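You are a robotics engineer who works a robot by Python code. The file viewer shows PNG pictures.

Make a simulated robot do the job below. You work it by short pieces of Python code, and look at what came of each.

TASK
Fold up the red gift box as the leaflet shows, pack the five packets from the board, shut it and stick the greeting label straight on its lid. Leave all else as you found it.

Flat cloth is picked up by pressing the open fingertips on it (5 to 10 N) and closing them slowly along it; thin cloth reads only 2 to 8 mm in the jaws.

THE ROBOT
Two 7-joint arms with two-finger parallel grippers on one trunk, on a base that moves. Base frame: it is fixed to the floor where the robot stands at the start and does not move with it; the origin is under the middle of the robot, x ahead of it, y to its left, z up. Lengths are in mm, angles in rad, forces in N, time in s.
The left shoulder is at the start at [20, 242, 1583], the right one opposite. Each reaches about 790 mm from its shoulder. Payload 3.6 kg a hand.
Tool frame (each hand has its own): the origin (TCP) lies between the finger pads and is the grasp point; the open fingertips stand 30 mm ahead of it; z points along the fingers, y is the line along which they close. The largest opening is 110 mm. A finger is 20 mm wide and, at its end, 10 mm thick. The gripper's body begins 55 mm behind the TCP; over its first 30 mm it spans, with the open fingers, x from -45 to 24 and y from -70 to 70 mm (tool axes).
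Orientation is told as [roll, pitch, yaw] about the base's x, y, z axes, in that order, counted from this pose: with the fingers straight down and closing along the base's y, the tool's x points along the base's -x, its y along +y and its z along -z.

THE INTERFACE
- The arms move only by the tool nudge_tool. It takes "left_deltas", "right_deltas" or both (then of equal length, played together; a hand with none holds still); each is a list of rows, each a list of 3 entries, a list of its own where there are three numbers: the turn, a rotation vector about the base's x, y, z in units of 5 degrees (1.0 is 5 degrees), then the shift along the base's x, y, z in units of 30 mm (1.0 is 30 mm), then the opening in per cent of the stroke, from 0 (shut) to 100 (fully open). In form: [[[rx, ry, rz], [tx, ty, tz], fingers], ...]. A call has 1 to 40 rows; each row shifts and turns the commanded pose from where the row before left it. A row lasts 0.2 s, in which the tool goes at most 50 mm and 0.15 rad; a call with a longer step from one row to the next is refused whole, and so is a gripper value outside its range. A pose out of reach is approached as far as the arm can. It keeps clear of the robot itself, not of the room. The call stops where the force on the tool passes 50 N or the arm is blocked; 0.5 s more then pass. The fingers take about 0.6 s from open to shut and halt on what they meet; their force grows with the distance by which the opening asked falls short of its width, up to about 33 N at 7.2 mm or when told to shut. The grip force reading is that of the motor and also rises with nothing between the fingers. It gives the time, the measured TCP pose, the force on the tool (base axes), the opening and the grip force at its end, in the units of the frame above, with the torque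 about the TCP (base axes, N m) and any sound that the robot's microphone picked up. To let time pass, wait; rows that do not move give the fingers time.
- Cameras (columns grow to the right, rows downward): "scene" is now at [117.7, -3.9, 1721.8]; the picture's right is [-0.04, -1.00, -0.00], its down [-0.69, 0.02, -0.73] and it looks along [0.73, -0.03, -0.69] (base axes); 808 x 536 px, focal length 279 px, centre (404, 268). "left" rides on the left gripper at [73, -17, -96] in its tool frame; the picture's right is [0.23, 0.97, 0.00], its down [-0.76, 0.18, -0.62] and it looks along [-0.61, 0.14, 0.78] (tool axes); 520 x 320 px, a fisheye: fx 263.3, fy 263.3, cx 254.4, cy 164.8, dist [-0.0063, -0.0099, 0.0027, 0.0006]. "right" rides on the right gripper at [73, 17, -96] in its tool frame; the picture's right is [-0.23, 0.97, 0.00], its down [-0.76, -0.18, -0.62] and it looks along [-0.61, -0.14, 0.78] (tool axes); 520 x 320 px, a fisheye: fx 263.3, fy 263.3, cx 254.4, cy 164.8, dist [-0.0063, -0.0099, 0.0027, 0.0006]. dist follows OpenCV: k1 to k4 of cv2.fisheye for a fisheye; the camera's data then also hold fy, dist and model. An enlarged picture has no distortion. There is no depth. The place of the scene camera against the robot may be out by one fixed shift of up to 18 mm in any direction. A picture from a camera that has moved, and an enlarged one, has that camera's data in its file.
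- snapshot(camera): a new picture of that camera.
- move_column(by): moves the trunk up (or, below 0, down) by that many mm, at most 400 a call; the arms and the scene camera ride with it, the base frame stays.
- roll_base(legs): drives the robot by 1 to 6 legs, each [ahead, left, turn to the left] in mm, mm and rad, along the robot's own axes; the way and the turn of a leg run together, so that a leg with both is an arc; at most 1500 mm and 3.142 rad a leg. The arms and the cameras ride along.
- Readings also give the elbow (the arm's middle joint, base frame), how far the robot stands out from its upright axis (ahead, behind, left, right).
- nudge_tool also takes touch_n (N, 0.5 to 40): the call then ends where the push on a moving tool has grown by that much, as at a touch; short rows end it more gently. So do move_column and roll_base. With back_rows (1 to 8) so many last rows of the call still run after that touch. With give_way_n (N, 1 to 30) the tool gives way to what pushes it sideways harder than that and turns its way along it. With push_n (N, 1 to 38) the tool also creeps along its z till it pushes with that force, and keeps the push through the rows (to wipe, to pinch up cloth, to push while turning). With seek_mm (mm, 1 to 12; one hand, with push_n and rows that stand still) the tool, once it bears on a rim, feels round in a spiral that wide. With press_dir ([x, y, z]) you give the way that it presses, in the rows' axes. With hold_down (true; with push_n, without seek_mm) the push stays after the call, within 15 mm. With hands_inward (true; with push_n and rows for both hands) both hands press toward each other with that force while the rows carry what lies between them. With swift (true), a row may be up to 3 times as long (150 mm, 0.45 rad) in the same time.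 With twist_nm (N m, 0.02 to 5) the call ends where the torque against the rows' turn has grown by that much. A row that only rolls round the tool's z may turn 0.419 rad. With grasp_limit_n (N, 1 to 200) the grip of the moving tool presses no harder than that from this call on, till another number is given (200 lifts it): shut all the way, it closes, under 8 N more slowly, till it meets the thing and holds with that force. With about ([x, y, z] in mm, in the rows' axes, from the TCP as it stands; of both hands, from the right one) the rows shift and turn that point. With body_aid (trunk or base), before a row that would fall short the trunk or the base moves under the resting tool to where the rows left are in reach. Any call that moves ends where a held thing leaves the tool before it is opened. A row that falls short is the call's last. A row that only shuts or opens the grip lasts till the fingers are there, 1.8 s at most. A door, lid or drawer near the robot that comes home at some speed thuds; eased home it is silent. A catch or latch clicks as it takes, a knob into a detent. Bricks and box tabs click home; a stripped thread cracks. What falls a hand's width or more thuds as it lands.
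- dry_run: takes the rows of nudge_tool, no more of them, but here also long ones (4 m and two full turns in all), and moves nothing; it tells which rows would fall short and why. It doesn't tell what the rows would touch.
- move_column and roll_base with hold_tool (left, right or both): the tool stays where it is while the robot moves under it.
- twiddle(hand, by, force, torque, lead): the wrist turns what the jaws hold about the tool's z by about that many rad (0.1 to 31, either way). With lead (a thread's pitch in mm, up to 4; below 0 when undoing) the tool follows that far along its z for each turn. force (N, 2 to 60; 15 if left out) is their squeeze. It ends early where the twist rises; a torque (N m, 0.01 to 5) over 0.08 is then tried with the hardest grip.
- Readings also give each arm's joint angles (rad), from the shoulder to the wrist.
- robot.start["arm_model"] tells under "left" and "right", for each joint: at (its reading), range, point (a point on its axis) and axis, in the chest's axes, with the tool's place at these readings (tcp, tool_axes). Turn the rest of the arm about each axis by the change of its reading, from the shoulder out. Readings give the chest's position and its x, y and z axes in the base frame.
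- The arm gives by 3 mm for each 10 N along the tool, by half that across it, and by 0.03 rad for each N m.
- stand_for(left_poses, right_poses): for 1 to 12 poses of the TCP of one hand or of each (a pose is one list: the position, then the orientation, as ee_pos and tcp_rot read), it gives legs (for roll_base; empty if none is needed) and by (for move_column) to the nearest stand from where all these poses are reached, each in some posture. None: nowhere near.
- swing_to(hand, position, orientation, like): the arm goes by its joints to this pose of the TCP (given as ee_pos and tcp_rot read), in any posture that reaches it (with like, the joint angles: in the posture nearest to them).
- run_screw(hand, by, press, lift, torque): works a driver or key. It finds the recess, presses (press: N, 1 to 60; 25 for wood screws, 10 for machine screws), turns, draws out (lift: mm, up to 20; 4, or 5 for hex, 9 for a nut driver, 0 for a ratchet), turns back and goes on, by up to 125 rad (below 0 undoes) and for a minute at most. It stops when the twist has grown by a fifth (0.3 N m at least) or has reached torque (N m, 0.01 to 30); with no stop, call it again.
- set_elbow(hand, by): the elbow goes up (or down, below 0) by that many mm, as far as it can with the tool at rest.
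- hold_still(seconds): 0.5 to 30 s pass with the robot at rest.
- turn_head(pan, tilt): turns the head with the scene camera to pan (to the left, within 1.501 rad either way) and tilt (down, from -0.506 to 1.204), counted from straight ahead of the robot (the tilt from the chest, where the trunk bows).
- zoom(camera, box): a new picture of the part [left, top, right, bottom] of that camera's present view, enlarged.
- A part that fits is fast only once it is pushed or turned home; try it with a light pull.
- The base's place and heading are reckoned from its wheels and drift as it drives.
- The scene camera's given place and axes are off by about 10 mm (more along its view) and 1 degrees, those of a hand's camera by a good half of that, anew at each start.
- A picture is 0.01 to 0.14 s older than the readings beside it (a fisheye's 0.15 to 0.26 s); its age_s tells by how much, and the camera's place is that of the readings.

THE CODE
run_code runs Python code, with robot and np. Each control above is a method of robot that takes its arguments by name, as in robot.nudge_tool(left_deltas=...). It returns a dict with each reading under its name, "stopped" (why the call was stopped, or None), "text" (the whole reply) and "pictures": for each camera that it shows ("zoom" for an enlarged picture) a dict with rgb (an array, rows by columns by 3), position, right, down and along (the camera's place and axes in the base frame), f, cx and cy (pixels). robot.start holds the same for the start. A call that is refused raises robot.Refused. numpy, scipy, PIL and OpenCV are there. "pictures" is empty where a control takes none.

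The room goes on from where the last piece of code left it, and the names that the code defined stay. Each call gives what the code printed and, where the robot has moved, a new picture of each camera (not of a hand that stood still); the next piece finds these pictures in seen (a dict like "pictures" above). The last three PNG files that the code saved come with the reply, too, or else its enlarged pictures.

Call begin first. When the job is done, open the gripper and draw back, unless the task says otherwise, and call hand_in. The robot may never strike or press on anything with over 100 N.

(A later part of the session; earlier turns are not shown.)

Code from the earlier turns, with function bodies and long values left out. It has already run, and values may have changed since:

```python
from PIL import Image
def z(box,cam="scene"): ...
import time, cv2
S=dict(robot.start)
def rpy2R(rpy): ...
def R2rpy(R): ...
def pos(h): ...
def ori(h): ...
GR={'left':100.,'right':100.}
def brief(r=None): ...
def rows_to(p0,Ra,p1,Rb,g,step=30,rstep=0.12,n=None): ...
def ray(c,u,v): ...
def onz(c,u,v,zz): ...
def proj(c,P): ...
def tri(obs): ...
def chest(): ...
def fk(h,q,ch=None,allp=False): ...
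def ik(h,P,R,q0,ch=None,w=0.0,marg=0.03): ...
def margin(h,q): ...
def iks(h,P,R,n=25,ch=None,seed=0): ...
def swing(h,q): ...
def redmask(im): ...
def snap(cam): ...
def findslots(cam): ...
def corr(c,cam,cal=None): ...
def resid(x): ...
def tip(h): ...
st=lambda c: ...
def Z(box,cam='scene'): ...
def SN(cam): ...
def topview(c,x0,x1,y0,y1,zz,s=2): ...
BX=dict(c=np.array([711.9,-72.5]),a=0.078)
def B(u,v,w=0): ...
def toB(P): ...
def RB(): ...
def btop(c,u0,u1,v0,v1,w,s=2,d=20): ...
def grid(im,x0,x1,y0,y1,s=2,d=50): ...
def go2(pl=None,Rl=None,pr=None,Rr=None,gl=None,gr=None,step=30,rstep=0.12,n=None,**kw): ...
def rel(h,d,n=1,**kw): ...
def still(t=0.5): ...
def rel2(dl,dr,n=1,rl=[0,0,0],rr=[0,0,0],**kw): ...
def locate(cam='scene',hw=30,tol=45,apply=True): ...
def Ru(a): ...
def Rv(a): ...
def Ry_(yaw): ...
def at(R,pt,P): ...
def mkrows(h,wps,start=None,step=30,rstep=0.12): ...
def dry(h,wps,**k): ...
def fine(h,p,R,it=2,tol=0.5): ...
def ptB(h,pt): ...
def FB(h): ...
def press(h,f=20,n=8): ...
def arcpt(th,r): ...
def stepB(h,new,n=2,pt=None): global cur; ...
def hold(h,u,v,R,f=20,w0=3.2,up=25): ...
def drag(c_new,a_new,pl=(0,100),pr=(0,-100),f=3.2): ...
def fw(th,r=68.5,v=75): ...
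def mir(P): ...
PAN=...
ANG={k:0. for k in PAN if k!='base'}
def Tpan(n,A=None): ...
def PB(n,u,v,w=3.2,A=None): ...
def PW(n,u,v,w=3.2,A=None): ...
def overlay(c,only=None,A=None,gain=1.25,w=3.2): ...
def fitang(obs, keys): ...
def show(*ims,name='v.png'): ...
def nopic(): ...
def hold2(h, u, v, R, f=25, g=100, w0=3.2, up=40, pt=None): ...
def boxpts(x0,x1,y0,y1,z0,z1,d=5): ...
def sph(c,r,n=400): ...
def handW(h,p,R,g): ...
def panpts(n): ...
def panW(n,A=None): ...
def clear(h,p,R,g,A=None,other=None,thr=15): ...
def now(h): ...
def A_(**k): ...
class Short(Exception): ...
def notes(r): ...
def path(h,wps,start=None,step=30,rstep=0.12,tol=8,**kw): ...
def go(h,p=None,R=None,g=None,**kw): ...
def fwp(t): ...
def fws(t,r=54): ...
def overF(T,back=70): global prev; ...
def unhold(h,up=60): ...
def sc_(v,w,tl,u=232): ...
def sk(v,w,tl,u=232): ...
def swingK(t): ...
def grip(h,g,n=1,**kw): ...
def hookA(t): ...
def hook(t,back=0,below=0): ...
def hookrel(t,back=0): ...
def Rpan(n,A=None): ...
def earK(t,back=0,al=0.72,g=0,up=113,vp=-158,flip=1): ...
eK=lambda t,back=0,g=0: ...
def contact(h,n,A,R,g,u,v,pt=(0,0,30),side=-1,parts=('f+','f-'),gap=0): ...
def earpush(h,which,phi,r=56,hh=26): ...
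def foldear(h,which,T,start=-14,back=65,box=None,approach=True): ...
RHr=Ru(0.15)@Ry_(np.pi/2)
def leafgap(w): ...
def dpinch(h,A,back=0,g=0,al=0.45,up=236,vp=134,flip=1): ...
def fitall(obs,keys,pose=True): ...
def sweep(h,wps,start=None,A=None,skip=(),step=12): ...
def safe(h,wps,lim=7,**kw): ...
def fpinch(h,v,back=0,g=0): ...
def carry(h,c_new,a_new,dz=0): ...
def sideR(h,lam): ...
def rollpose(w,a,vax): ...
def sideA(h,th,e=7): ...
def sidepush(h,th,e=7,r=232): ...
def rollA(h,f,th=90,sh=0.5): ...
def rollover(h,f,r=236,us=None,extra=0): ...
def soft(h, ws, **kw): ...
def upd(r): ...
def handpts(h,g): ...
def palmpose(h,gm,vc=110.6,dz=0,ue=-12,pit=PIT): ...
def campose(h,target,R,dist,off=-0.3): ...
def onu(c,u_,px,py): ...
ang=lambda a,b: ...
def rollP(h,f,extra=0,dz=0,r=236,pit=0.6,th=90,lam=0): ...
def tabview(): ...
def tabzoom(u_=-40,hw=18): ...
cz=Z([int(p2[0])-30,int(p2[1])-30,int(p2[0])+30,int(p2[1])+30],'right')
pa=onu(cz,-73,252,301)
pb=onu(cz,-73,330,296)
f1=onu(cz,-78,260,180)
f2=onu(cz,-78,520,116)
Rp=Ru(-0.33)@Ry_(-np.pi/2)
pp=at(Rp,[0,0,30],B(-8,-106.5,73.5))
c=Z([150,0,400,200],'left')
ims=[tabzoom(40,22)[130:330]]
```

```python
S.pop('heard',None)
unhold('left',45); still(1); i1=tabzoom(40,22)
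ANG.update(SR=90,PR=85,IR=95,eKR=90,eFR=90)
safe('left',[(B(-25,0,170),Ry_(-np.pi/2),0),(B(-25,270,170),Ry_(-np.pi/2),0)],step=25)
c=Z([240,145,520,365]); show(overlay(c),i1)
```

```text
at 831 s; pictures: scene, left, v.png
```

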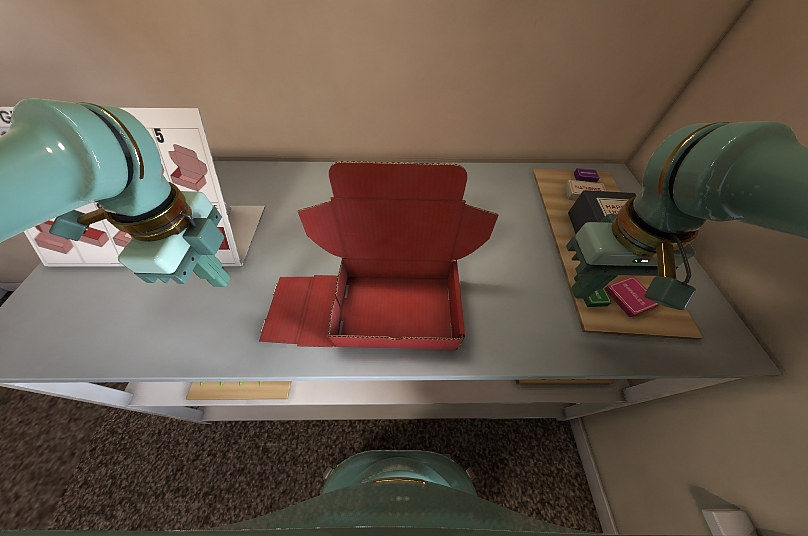

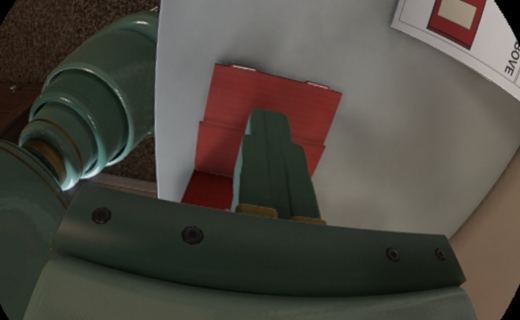

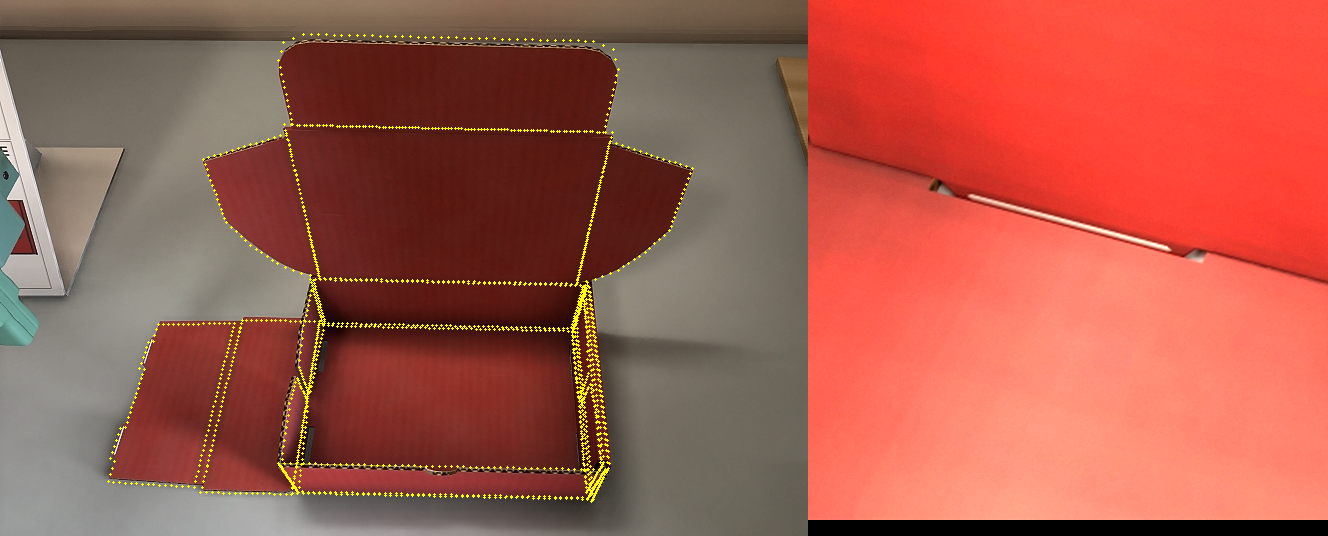

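```python
BX['c']=BX['c']+[0.7,0]; ANG['F']=86
safe('right',[(B(-60,-200,170),Ry_(np.pi/2),35),fpinch('right',-35,70,35)],step=25); safe('right',[fpinch('right',-35,0,35)],step=12); fine('right',*fpinch('right',-35)[:2])
grip('right',8); grip('right',0,2); still(); print(S['right_opening'],FB('right'))
carry('right',[575,-30],0.04); print(FB('right'),S['right_moment'])
w0=now('right')
path('right',[rollpose(w0,0.07,-115),rollpose(w0,0.14,-115)],step=4,rstep=0.025); still(); print(FB('right'),S['right_moment'])
L45=sideR('left',0.78); US=-20
p_out=at(L45,[0,0,30],B(US,274,32)); p_in=at(L45,[0,0,30],B(US,240,13))
print(leafgap((p_out,L45,0)),leafgap((p_out+[0,0,70],L45,0)))
dry('left',[(p_out+[0,0,70],L45),(p_out,L45),(p_in,L45)])
c=Z([220,230,420,380]); 
Q=Ru(0.14); o=B(0,-115,0); im=c['rgb'].copy()
for uv in[(-70.3,253.3),(71,253.3)]:
    p=proj(c,o+Q@(PW('IL',*uv)-o)); cv2.circle(im,(int(p[0]),int(p[1])),4,(255,255,0),1)
show(im)
```

```text
2.3 [-0.1 -0.9 -0.6]
[-0.2 -0.2 -0.7] [-0.02, 0.04, -0.05]
[-0.4  0.3 -0.4] [-0.08, -0.02, 0.03]
121.0 155.0
every row is in reach
at 846 s; pictures: scene, right, v.png
```

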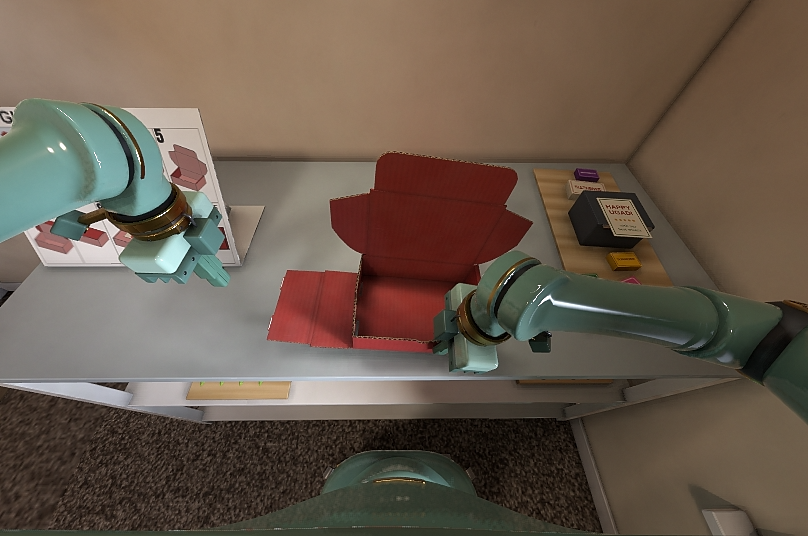

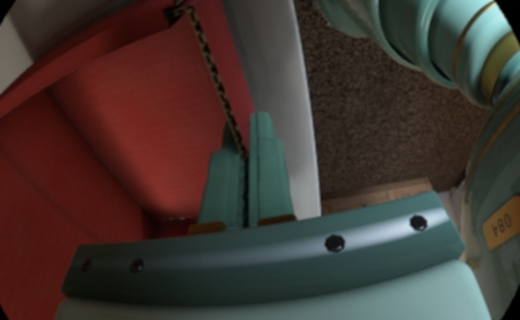

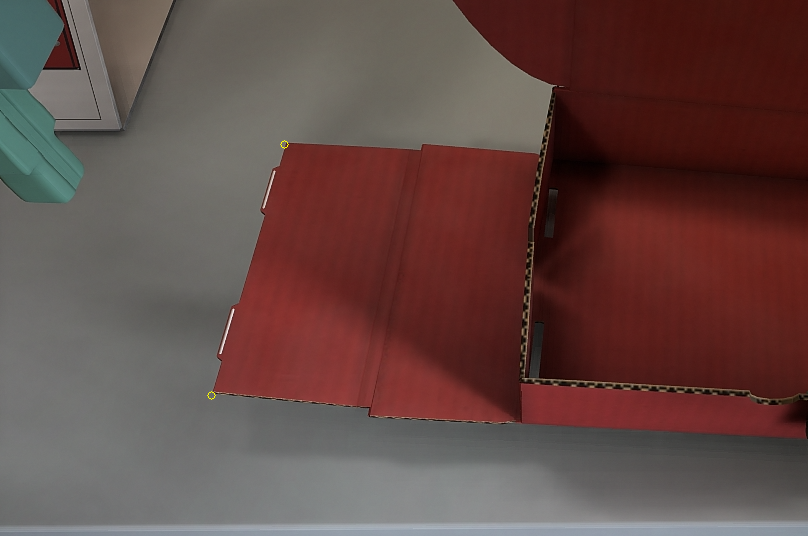

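```python
path('left',[(B(-40,290,150),Ry_(0),0)])
path('left',[(p_out+[0,0,60],L45,0)]); path('left',[(p_out,L45,0),(at(L45,[0,0,30],B(US,262,22)),L45,0),(p_in,L45,0)],step=8); still(); print(FB('left'))
path('right',[rollpose(w0,0.07,-115),w0],step=4,rstep=0.025); still(); print(FB('right'),S['right_moment'])
r=upd(robot.nudge_tool(right_deltas=[[[0,0,0],[0,0,0],0.]]*6,push_n=7,hold_down=True,press_dir=[0,0,-1])); print(FB('right'),S['right_moment'])
prev=now('left')
ws=[sidepush('left',t)[0] for t in(18,25,32,40,48,55)]; path('left',ws,start=prev,step=7); prev=ws[-1]; still(); print(FB('left'),FB('right'))
ws=[sidepush('left',t,0)[0] for t in(52,42,32,22)]; path('left',ws,start=prev,step=8); prev=ws[-1]; still()
ANG.update(SL=28,PL=1,IL=1)
grip('right',35,2)
go('right',pos('right')-ori('right')[:,2]*78,step=15,tol=18)
pHr=at(RHr,[10,0,30],B(-8,-58,3.2))
safe('right',[(pHr+[0,0,90],RHr,66)])
c=Z([240,145,540,375]); show(overlay(c))
```

```text
[ 0.9 -0.1 -1. ]
[-0.2 -3.4 -0.8] [-0.1, -0.04, -0.06]
[-1.7 -2.9  7.8] [-0.45, 0.02, -0.2]
[-0.5  1.6 -0.5] [-0.8 -0.8  4.7]
at 871 s; pictures: scene, right, left, v.png
```

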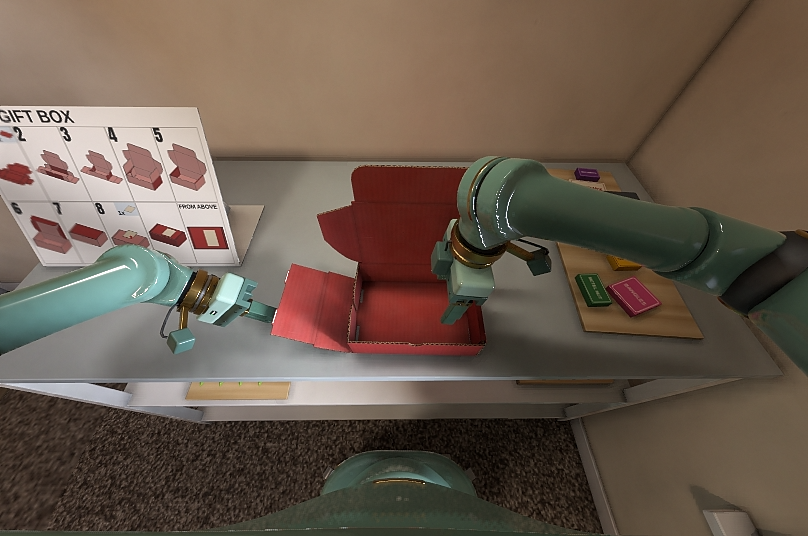

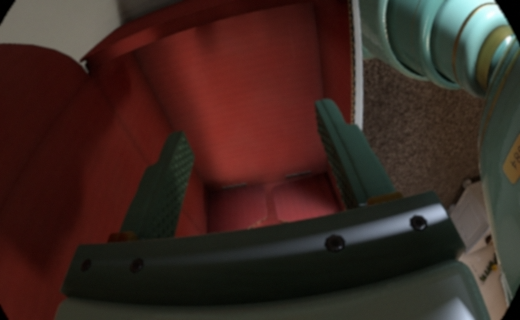

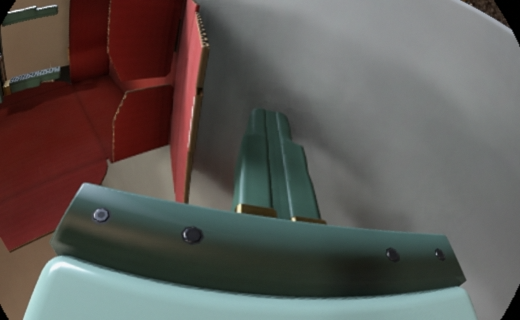

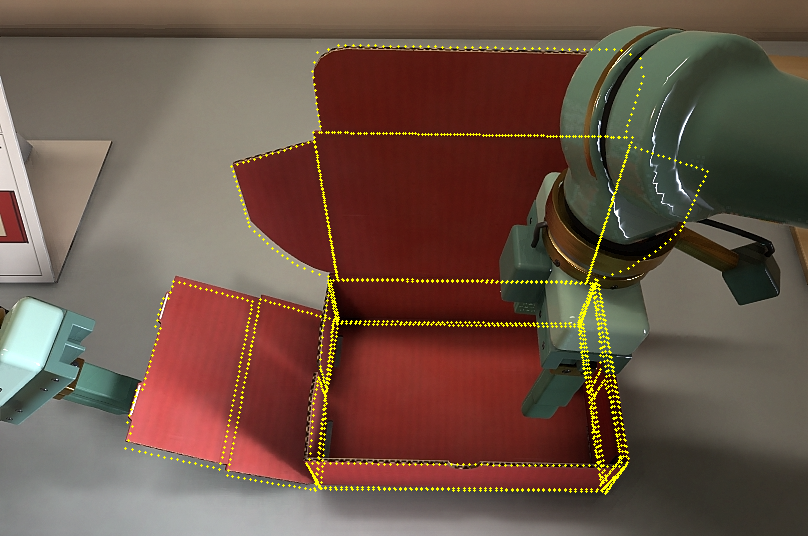

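```python
BX['c']=BX['c']+[1.5,-0.5]; BX['a']=0.03
hold2('right',-8,-48,RHr,f=15,g=66,up=50)
def preroll(h,c2,c3=12,r=208):
    s=1 if h=='left' else -1; n='L' if s>0 else 'R'; A=A_(**{'S'+n:90,'P'+n:c2,'I'+n:c3})
    R=sideR(h,np.interp(c2,[10,50,100],[0.55,0.45,0.2]))
    return contact(h,'I'+n,A,R,0,US,s*r),A
for c2 in(10,30,50,70,90,100):
    w,A=preroll('left',c2); print(c2,toB(at(w[1],[0,0,-30],w[0])).round(),clear('left',*w,A=A,other=now('right'),thr=8))
prev=now('left')
ws=[sidepush('left',t,e,r)[0] for t,e,r in((28,2,232),(36,4,232),(46,6,230),(56,7,226),(64,6,221),(72,5,216),(80,5,212),(88,5,208))]
for t,w in zip((28,36,46,56,64,72,80,88),ws): print(t,toB(at(w[1],[0,0,-30],w[0])).round())
path('left',ws,start=prev,step=6); prev=ws[-1]; still(); print(FB('left'),FB('right'))
c1=Z([290,230,440,370]); c2=Z([120,0,380,200],'left')
A=sideA('left',88,5)
show(overlay(c1,['SL','PL','IL','DL'],A=A),overlay(c2,['SL','PL','IL','DL'],A=A,gain=1.5))
```

```text
STOP stopped in row 5 (right hand): the force on the tool changed by as much as was asked; the 
hold [ -7.1 -48.6   2.2] [-0.3 -1.  15.5] [-0.12  0.14 -0.01] None
10 [-20. 112.  97.] f+/IL:6 f-/IL:0
30 [-20. 101.  93.] f+/IL:3 f-/IL:0
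50 [-20.  92.  85.] f+/IL:1 f-/IL:0
70 [-20.  88.  78.] f+/IL:1 f-/IL:2
90 [-20.  86.  72.] f+/IL:0 f-/IL:4 body/OTHER:57
100 [-20.  86.  68.] f+/IL:0 f-/IL:6 body/OTHER:50
28 [-20. 229.  40.]
36 [-20. 217.  64.]
46 [-20. 198.  85.]
56 [-20. 178.  96.]
64 [-20. 164.  98.]
72 [-20. 150.  99.]
80 [-20. 136.  99.]
88 [-20. 123.  97.]
[0.  0.5 0.1] [ 0.6 -1.2 15.6]
at 884 s; pictures: scene, right, left, v.png
```

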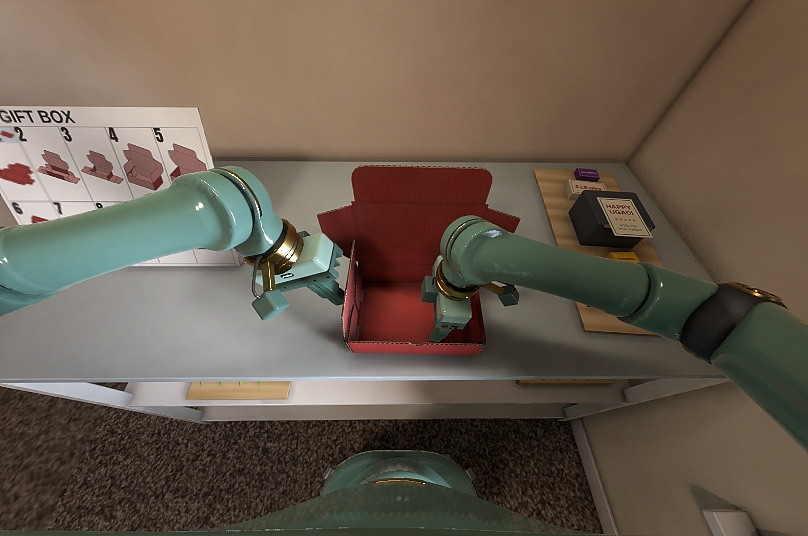

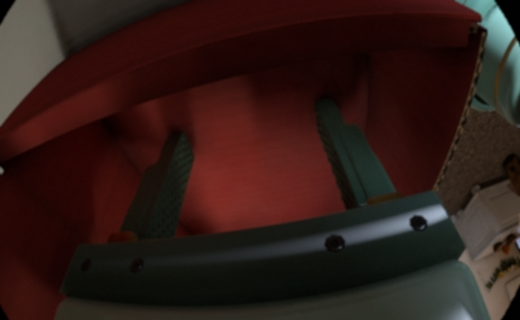

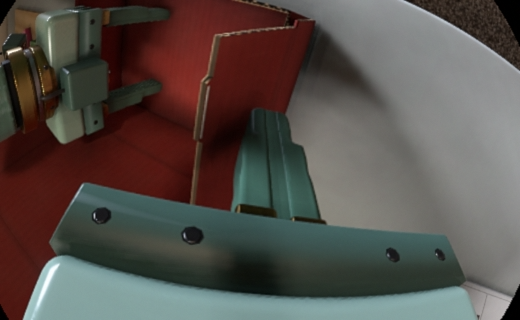

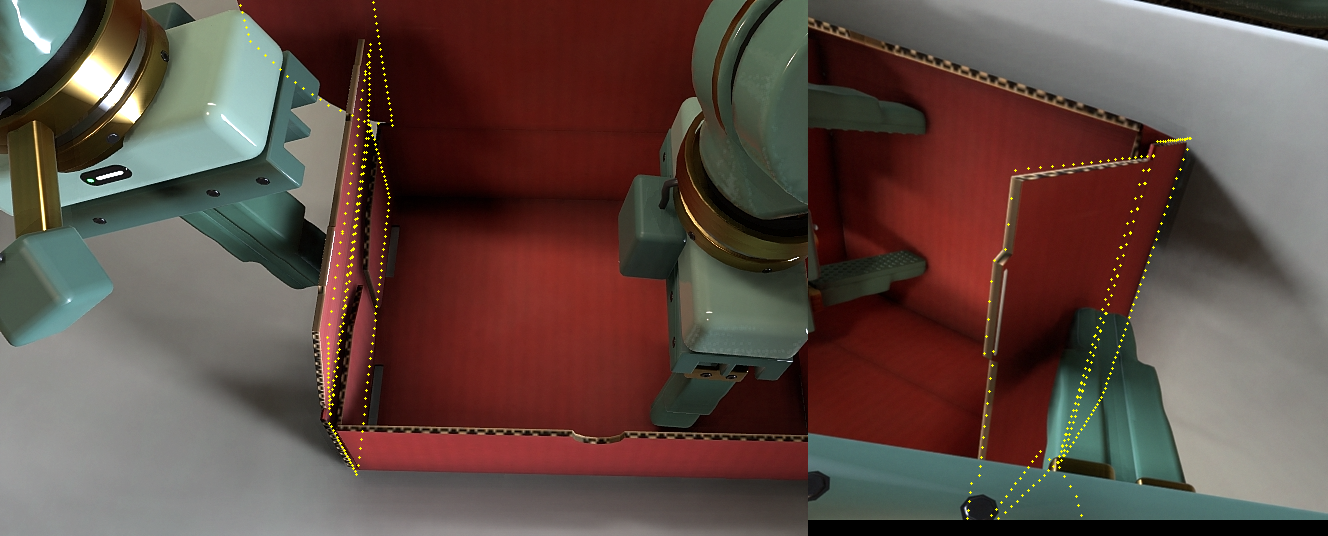

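```python
def preroll(h,c2,c3=12,r=208):
    s=1 if h=='left' else -1; n='L' if s>0 else 'R'; A=A_(**{'S'+n:90,'P'+n:c2,'I'+n:c3})
    R=sideR(h,np.interp(c2,[10,45,80],[0.5,0.4,0.0]))
    return contact(h,'I'+n,A,R,0,US,s*r,pt=(0,-s*8,30)),A
ws=[preroll('left',c2)[0] for c2 in(10,20,30,40,50,60,70,80)]
path('left',ws,start=prev,step=3,rstep=0.04); prev=ws[-1]; still(); print(toB(at(ori('left'),[0,0,-30],pos('left'))).round(1),FB('left'),FB('right'))
c2=Z([150,0,370,200],'left'); A=preroll('left',80)[1]
cl=SN('left'); q=proj(cl,B(-74,112,68)); cz=Z([int(q[0])-30,max(0,int(q[1])-30),int(q[0])+30,max(0,int(q[1])-30)+60],'left')
show(overlay(c2,['SL','PL','IL'],A=A,gain=1.5,w=0),overlay(cz,['SL','PL','IL'],A=A,gain=1.6,w=0))
```

```text
[-18.8  95.8  74.7] [-1.2 -0.5  3.3] [ 1.1 -0.8 15.4]
at 888 s; pictures: scene, left, v.png
```

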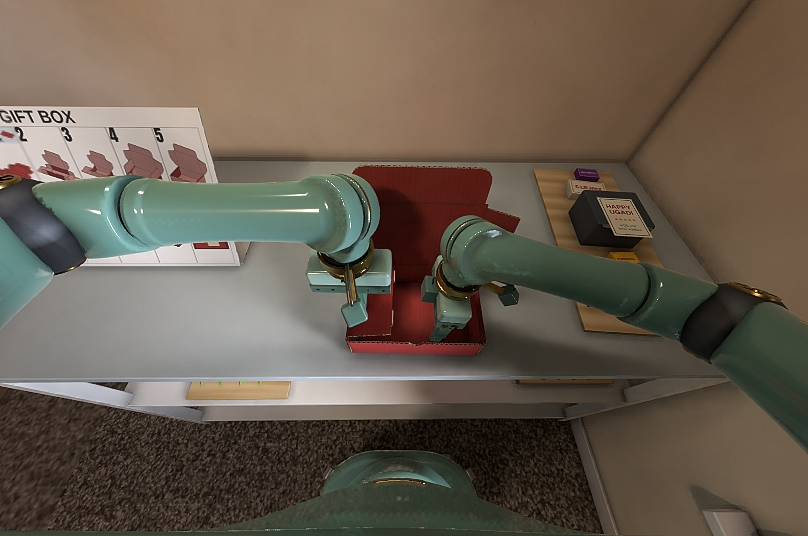

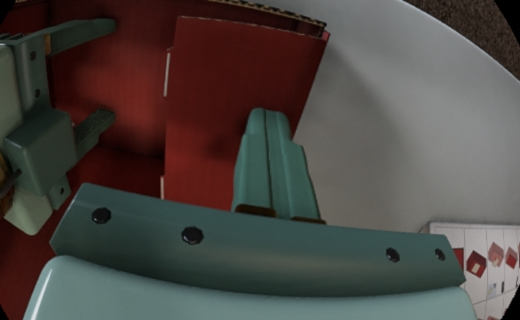

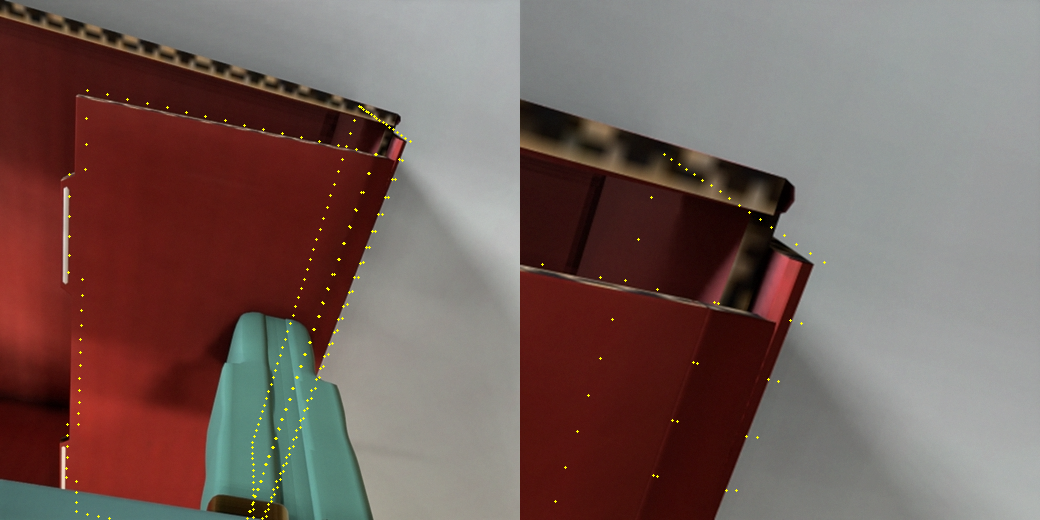

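```python
import inspect
print(ANG)
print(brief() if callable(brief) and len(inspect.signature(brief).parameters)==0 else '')
for h in ['left','right']:
    print(h, np.round(toB(pos(h)),1), np.round(R2rpy(ori(h)),3))
a=SN('scene'); b=SN('left'); c=SN('right')
show(a['rgb'],b['rgb'],c['rgb'])
```

```text
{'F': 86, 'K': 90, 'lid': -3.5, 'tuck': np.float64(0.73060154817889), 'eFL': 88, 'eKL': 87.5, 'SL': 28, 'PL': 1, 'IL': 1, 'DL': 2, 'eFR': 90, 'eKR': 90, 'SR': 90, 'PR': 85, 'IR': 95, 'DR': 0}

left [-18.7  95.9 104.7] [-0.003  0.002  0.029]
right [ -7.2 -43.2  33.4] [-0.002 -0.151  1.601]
at 888 s; pictures: v.png
```

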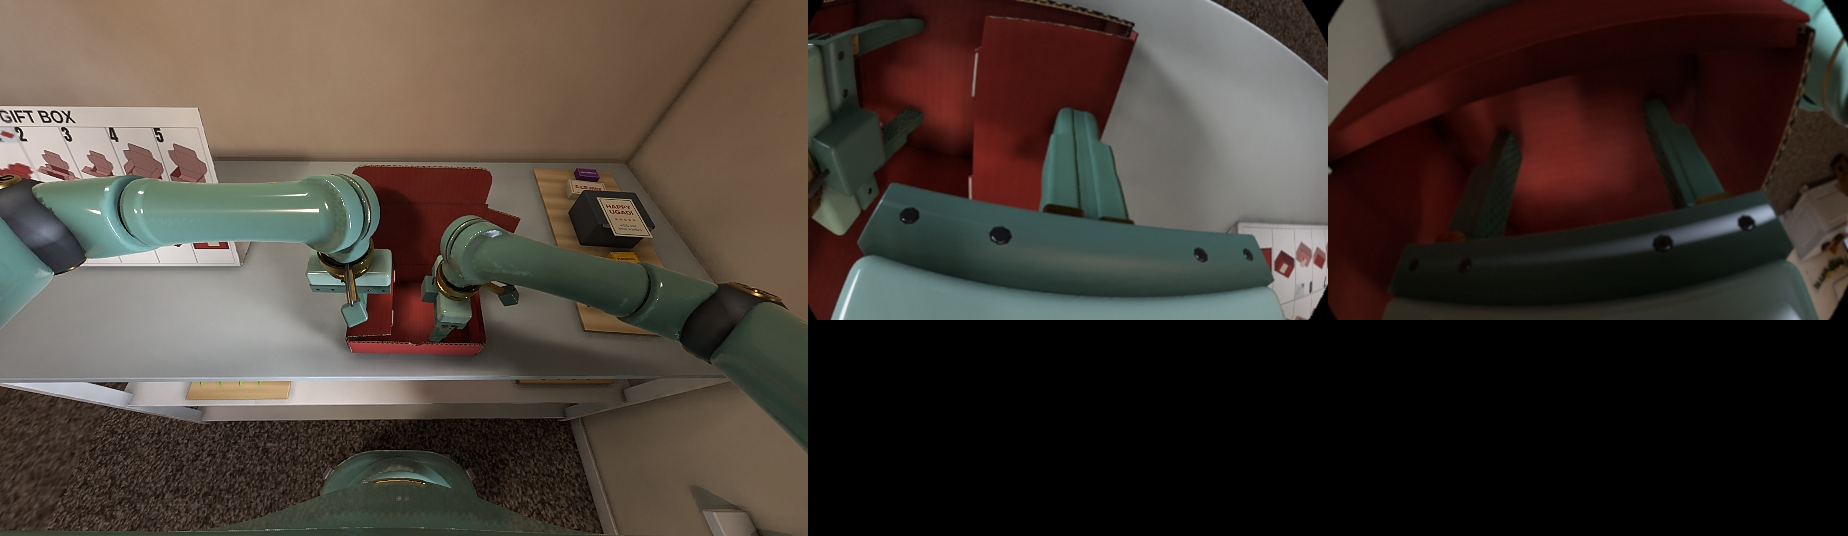

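```python
print(PAN['SL'],PAN['PL'],PAN['IL'])
oth=(pos('right'),ori('right'),GR['right'])
for f in [92,96,104,112,120,130,140,150,160,170,176,180]:
    w,A=rollover('left',f)
    p,R,g=w
    ti=toB(p+R@np.array([0,-g*0.55,30])); to=toB(p+R@np.array([0,g*0.55,30]))
    print(f,toB(p).round(1),round(g*1.1,1),ti.round(1),to.round(1),PB('IL',0,PAN['IL'][2][1][1],0,A).round(1),clear('left',p,R,g,A,oth,thr=4))
print(FB('left'),FB('right'))
```

```text
('base', ((0, 113.5), (1, 0)), [(-77, 113.5), (-77, 181.7), (77.5, 181.7), (77.5, 113.5)]) ('SL', ((0, 181.7), (1, 0)), [(-73, 181.7), (-73, 187.8), (73.5, 187.8), (73.5, 181.7)]) ('PL', ((0, 187.8), (1, 0)), [(-73, 187.8), (-70.3, 253.3), (-54, 253.3), (-52, 257), (-27, 257), (-26, 253.3), (26, 253.3), (27, 257), (53, 257), (54, 253.3), (71, 253.3), (73.5, 187.8)])
92 [-20.   96.1  95.3] 56.5 [-20.   60.9  74. ] [-20.  115.3  58.9] [ 0.  43.6 73.4] f+/eFL:1 f+/SL:0 f+/PL:3 f-/IL:0 f-/OTHER:56 body/OTHER:59
96 [-20.   95.8  92.2] 56.3 [-20.   60.9  70.4] [-20.  115.3  56. ] [ 0.  43.7 68.6] f+/eFL:1 f+/SL:0 f+/PL:4 f-/IL:0 f-/OTHER:56 body/OTHER:57
104 [-20.   95.3  86.4] 55.2 [-20.   61.5  63.4] [-20.  115.3  50.9] [ 0.  44.8 59.3] f+/eFL:1 f+/SL:1 f-/IL:0 f-/OTHER:56 body/OTHER:53
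112 [-20.   94.9  81.1] 53.1 [-20.   63.2  56.6] [-20.  115.3  46.6] [ 0.  47.1 50.2] f+/eFL:1 f+/SL:0 f-/IL:0 f-/OTHER:58 body/OTHER:49
120 [-20.  95.  76.] 50.2 [-20.   65.7  50.1] [-20.  115.3  42.6] [ 0.  50.7 41.5] f+/eFL:2 f+/SL:0 f-/IL:0 body/OTHER:46
130 [-20.   95.7  70.2] 45.5 [-20.   70.   42.6] [-20.  115.3  38.1] [ 0.  56.8 31.5] f+/eFL:1 f+/SL:0 f+/PL:3 f-/IL:0 body/OTHER:42
140 [-20.   96.9  65. ] 39.8 [-20.   75.6  36. ] [-20.  115.3  34. ] [ 0.  64.4 22.7] f+/eFL:2 f+/SL:0 f+/PL:2 f-/IL:0 body/OTHER:39 wrist/OTHER:58
150 [-20.   98.7  60.4] 33.2 [-20.   82.1  30.4] [-20.  115.3  30.4] [ 0.  73.5 15.5] f+/eFL:1 f+/SL:0 f+/PL:0 f-/IL:0 body/OTHER:36 wrist/OTHER:49
160 [-20.  102.4  56.1] 25.8 [-20.   89.5  26.1] [-20.  115.3  26.1] [ 0.  83.6  9.9] f+/eFL:1 f+/SL:0 f+/PL:0 f-/IL:0 body/OTHER:39 wrist/OTHER:52
170 [-20.  106.4  53.1] 17.8 [-20.   97.5  23.1] [-20.  115.3  23.1] [ 0.  94.5  6.1] f+/eFL:1 f+/SL:0 f+/PL:1 f-/IL:0 body/OTHER:43 wrist/OTHER:56
176 [-20.  108.9  52. ] 12.9 [-20.  102.4  22. ] [-20.  115.3  22. ] [  0.  101.2   4.8] f+/eFL:1 f+/SL:0 f+/PL:0 f-/PL:3 f-/IL:0 body/OTHER:45 wrist/OTHER:58
180 [-20.  110.5  51.6] 9.5 [-20.  105.8  21.6] [-20.  115.3  21.6] [  0.  105.8   4.3] f+/eFL:1 f+/SL:0 f+/PL:0 f-/PL:0 f-/IL:0 body/OTHER:47 wrist/OTHER:59
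[-1.2 -0.5  3.3] [ 1.1 -0.8 15.4]
at 888 s; pictures: none, as the robot has not moved
```

```python
R0=sideR('left',0)
soft('left',[(at(R0,[0,0,30],B(-19,92,75)),R0,25),(at(R0,[0,0,30],B(-19,88.3,74.5)),R0,52)])
ws=[]
for f,ex in [(96,0),(104,0),(112,0),(120,0)]:
    w,A=rollover('left',f); ws.append((w[0]+RB@np.array([1,0,0]),w[1],w[2]))
soft('left',ws)
a=SN('left'); b=Z([300,230,520,380],'scene')
show(overlay(a,['SL','PL','IL','F'],A,1.5),b['rgb'])
```

```text
[-0.  -0.2  0.3] 27.5 27.6 0.0 [0.8 2.1 2.9]
[ 0.1  0.1 -1.7] 57.2 56.4 0.0 [0.4 1.6 1.6]
Traceback (most recent call last):
  File "code135", line 5, in <module>
    w,A=rollover('left',f); ws.append((w[0]+RB@np.array([1,0,0]),w[1],w[2]))
                                            ~~^~~~~~~~~~~~~~~~~~
ValueError: matmul: Input operand 0 does not have enough dimensions (has 0, gufunc core with signature (n?,k),(k,m?)->(n?,m?) requires 1)
at 890 s; pictures: scene, left
```

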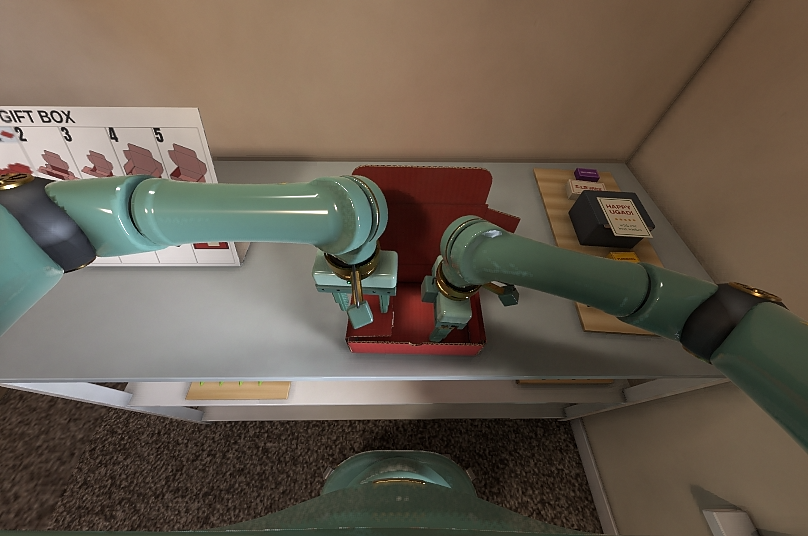

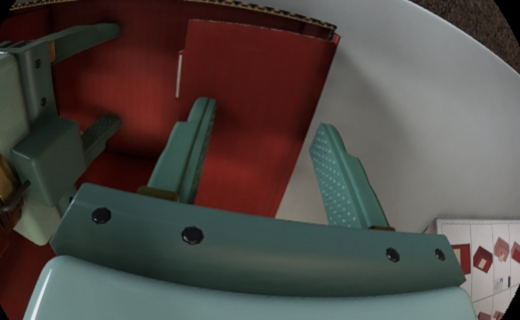

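```python
a=SN('left')
A=A_(SL=90,PL=60,IL=34)
A2=A_(SL=96,PL=60,IL=28)
z=Z([150,0,400,230],'left')
show(overlay(z,['SL','PL','IL','F'],A,1.6),overlay(z,['SL','PL','IL','F'],A2,1.6))
print(BX)
```

```text
{'c': array([576.5, -30.5]), 'a': 0.03}
at 890 s; pictures: v.png
```

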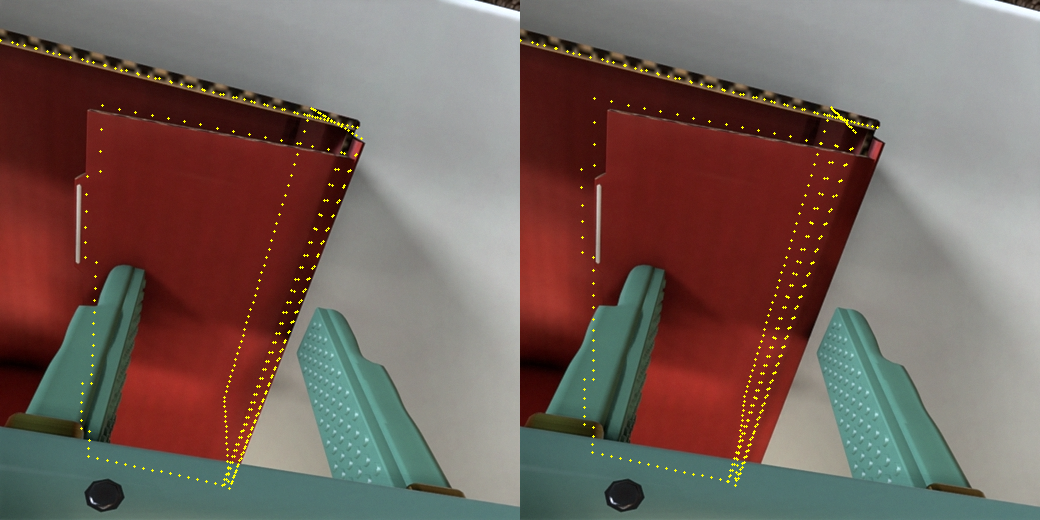

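```python
ws=[]
for f in [96,104,112,120,130]:
    w,A=rollover('left',f); ws.append(w)
soft('left',ws)
a=SN('left'); b=Z([300,230,520,380],'scene')
show(overlay(a,['SL','PL','IL','F'],A,1.5),b['rgb'])
```

```text
[ 0.3 -0.  -0.8] 56.3 56.9 1.5 [ 0.1 -0.9  1.7]
[-0.5  0.2  2. ] 55.2 54.9 0.0 [0.  0.2 2.6]
[ 0.8 -0.2 -1.6] 53.1 52.9 0.7 [-0.7  0.2  1.5]
[-0.4 -1.  -0.2] 50.2 50.8 2.1 [-0.6 -1.5  1.3]
[-1.  -0.2  2.3] 45.5 45.3 0.4 [-0.7 -0.1  3.8]
Traceback (most recent call last):
  File "code137", line 5, in <module>
    a=SN('left'); b=Z([300,230,520,380],'scene')
                    ~^^^^^^^^^^^^^^^^^^^^^^^^^^^
  File "code24", line 12, in Z
    def Z(box,cam='scene'): return corr(z(box,cam),cam)
                                        ~^^^^^^^^^
TypeError: 'dict' object is not callable
at 897 s; pictures: scene, left
```

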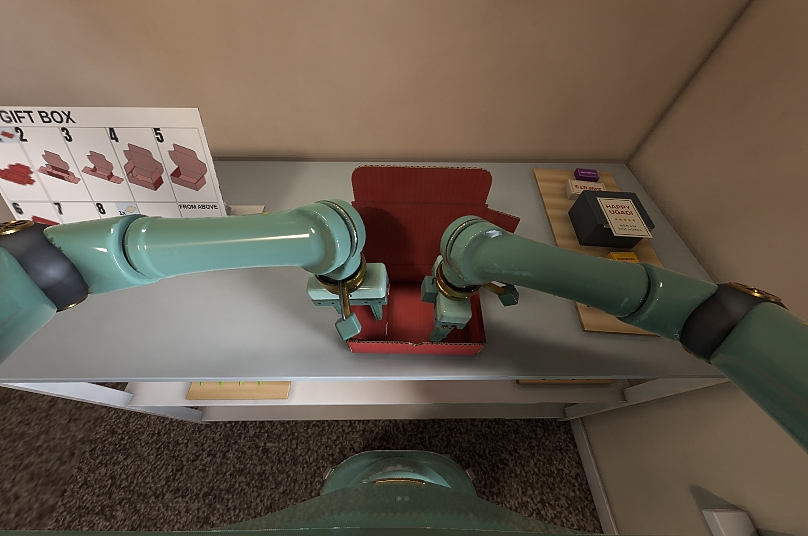

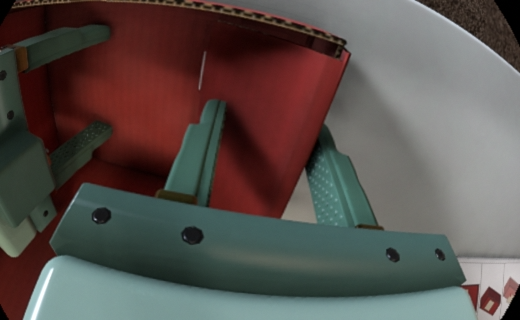

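```python
def _zoom(box,cam='scene'): return robot.zoom(camera=cam,box=[int(x) for x in box])['pictures']['zoom']
def Z(box,cam='scene'): return corr(_zoom(box,cam),cam)
z=_zoom
a=Z([150,0,400,230],'left'); b=Z([300,230,520,380],'scene')
show(overlay(a,['SL','PL','IL','F'],A,1.5),b['rgb'])
```

```text
at 897 s; pictures: v.png
```

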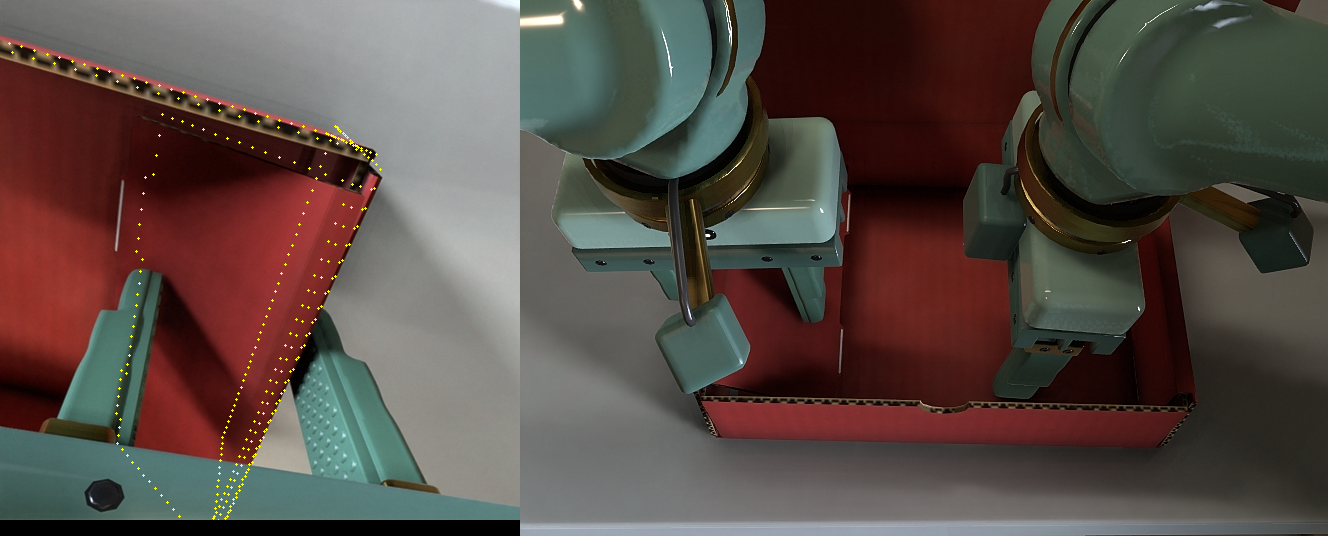

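```python
ws=[]
for f in [140,150,160,166,170,174,177,180]:
    w,A=rollover('left',f); ws.append(w)
soft('left',ws)
a=Z([150,0,400,230],'left'); b=Z([300,230,520,380],'scene')
show(overlay(a,['SL','PL','IL','F'],A,1.5),b['rgb'])
```

```text
[ 1.1 -0.1 -1.9] 39.8 40.1 1.4 [ 0.3 -2.9  0.7]
[ 0.3  0.4 -0.1] 33.2 33.4 0.8 [ 1.8 -1.   1.5]
  stop: stopped in row 4 (left hand): the held thing left the tool; the commanded pose i
[ 0.4 -0.5  1.4] 25.8 26.0 1.1 [-1.2 -2.   2. ]
[ 1.8 -2.8  2.6] 21.1 23.2 9.4 [ 0.8 -6.5  9.5]
[ 1.2 -2.2  5.6] 17.8 21.9 18.9 [  4.5 -13.5  15.2]
[ 1.2 -1.2  5.1] 14.5 20.2 27.1 [  8.3 -18.6  30.1]
  stop: stopped in row 4 (left hand): the force on the tool passed its limit at 50 N (th
Traceback (most recent call last):
  File "code139", line 4, in <module>
    soft('left',ws)
    ~~~~^^^^^^^^^^^
  File "code103", line 10, in soft
    if 'held thing' not in r['stopped']: raise Short(r['stopped'])
                                         ^^^^^^^^^^^^^^^^^^^^^^^^^
Short: stopped in row 4 (left hand): the force on the tool passed its limit at 50 N (the readings are from after the stop); the commanded pose is now the measured one
at 906 s; hardest force stop 50 N; pictures: scene, left
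```

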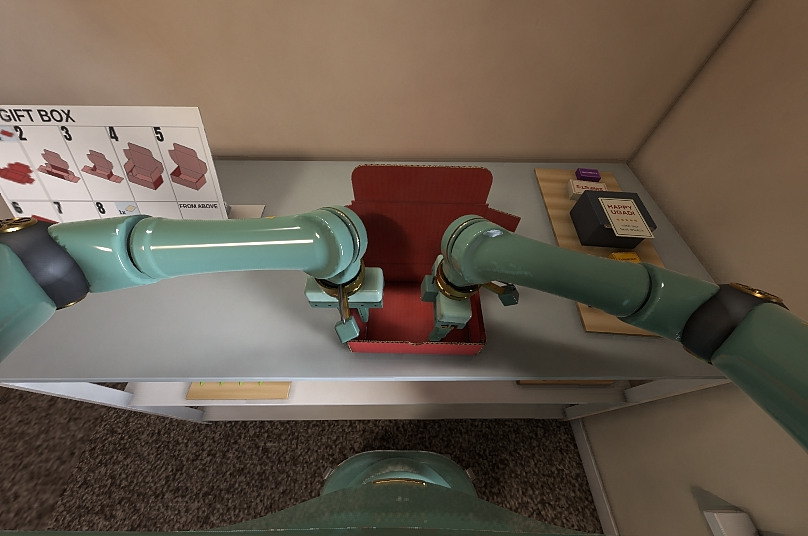

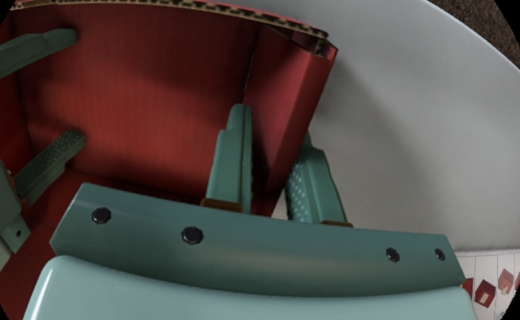

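```python
still(0.6)
for h in ['left','right']:
    print(h,toB(pos(h)).round(1),S[h+'_opening'],S[h+'_grip_force'],FB(h),GR[h])
a=Z([170,0,370,200],'left'); b=Z([320,280,420,370],'scene')
A=A_(SL=90,PL=80,IL=86)
show(overlay(a,['SL','PL','IL','F'],A,1.8),np.clip(a['rgb']*2.0,0,255).astype(np.uint8),b['rgb'])
```

```text
left [-18.8 108.6  57.5] 17.9 26.3 [0.5 0.5 3.6] 10.925736389880077
right [ -4.4 -40.9  34.3] 72.4 0.1 [0.2 0.1 0.6] 66.0
at 906 s; pictures: scene, v.png
```

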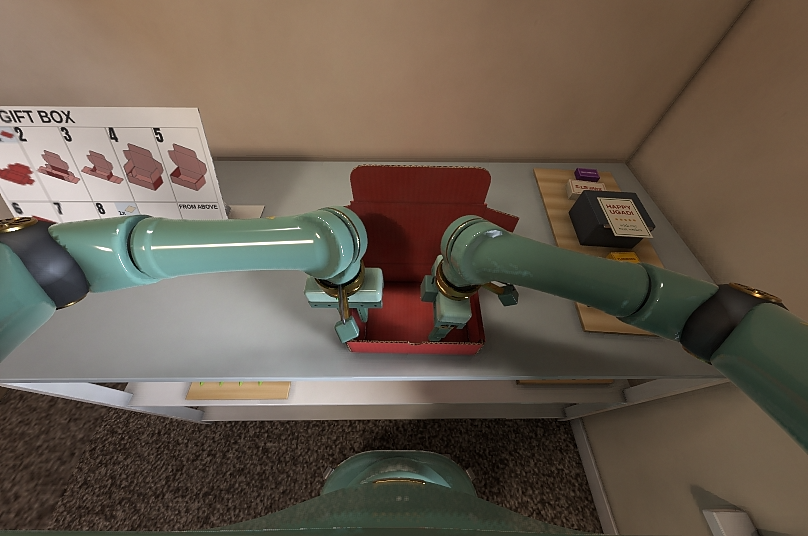

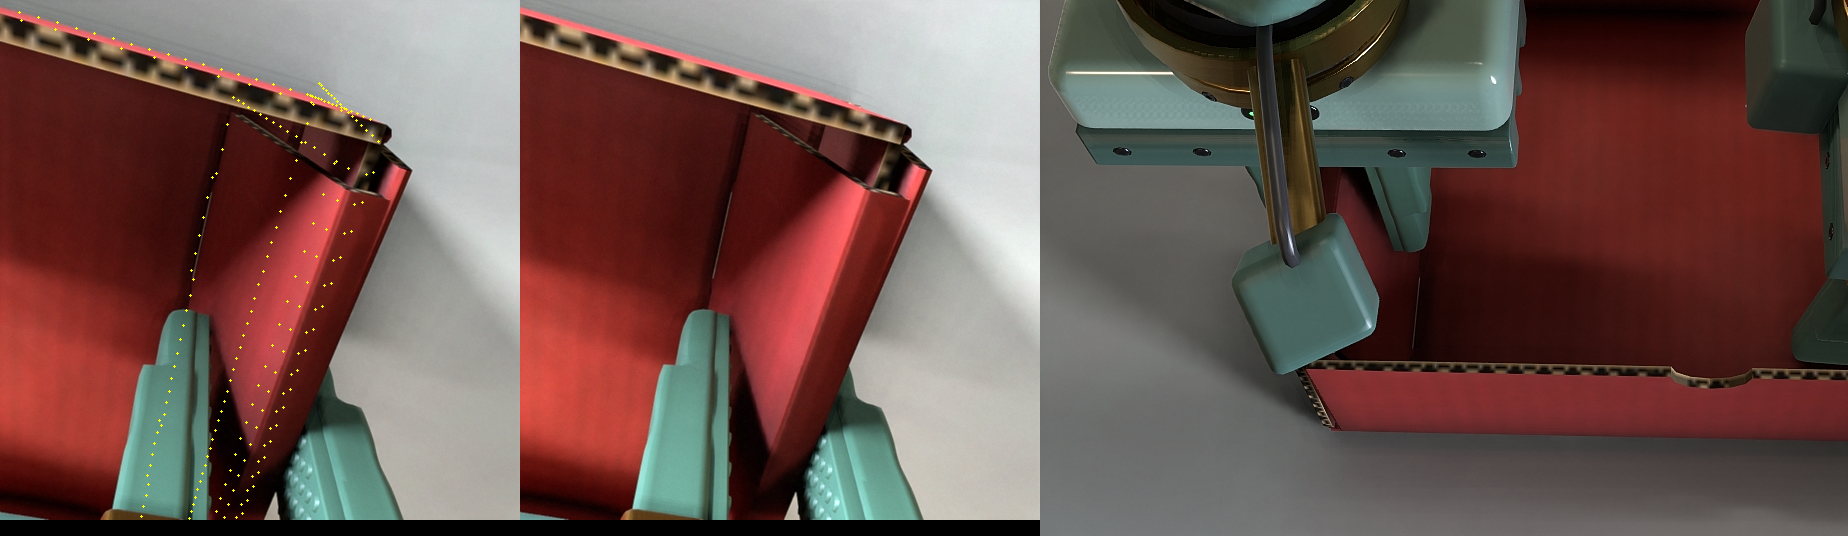

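```python
for g in [8,0,0]:
    r=grip('left',g,4)
    print(S['left_opening'],S['left_grip_force'],FB('left'),FB('right'),r['stopped'])
a=Z([170,0,370,200],'left'); b=Z([320,280,420,370],'scene')
show(np.clip(a['rgb']*2.0,0,255).astype(np.uint8),b['rgb'])
```

```text
17.8 25.3 [0.4 0.7 3.5] [1.1 0.7 1. ] None
17.7 24.6 [-0.4  0.7  4.5] [ 0.3 -0.   1. ] None
17.6 24.6 [0.4 0.6 5.3] [ 0.5 -0.9  1.7] None
at 909 s; pictures: scene, v.png
```

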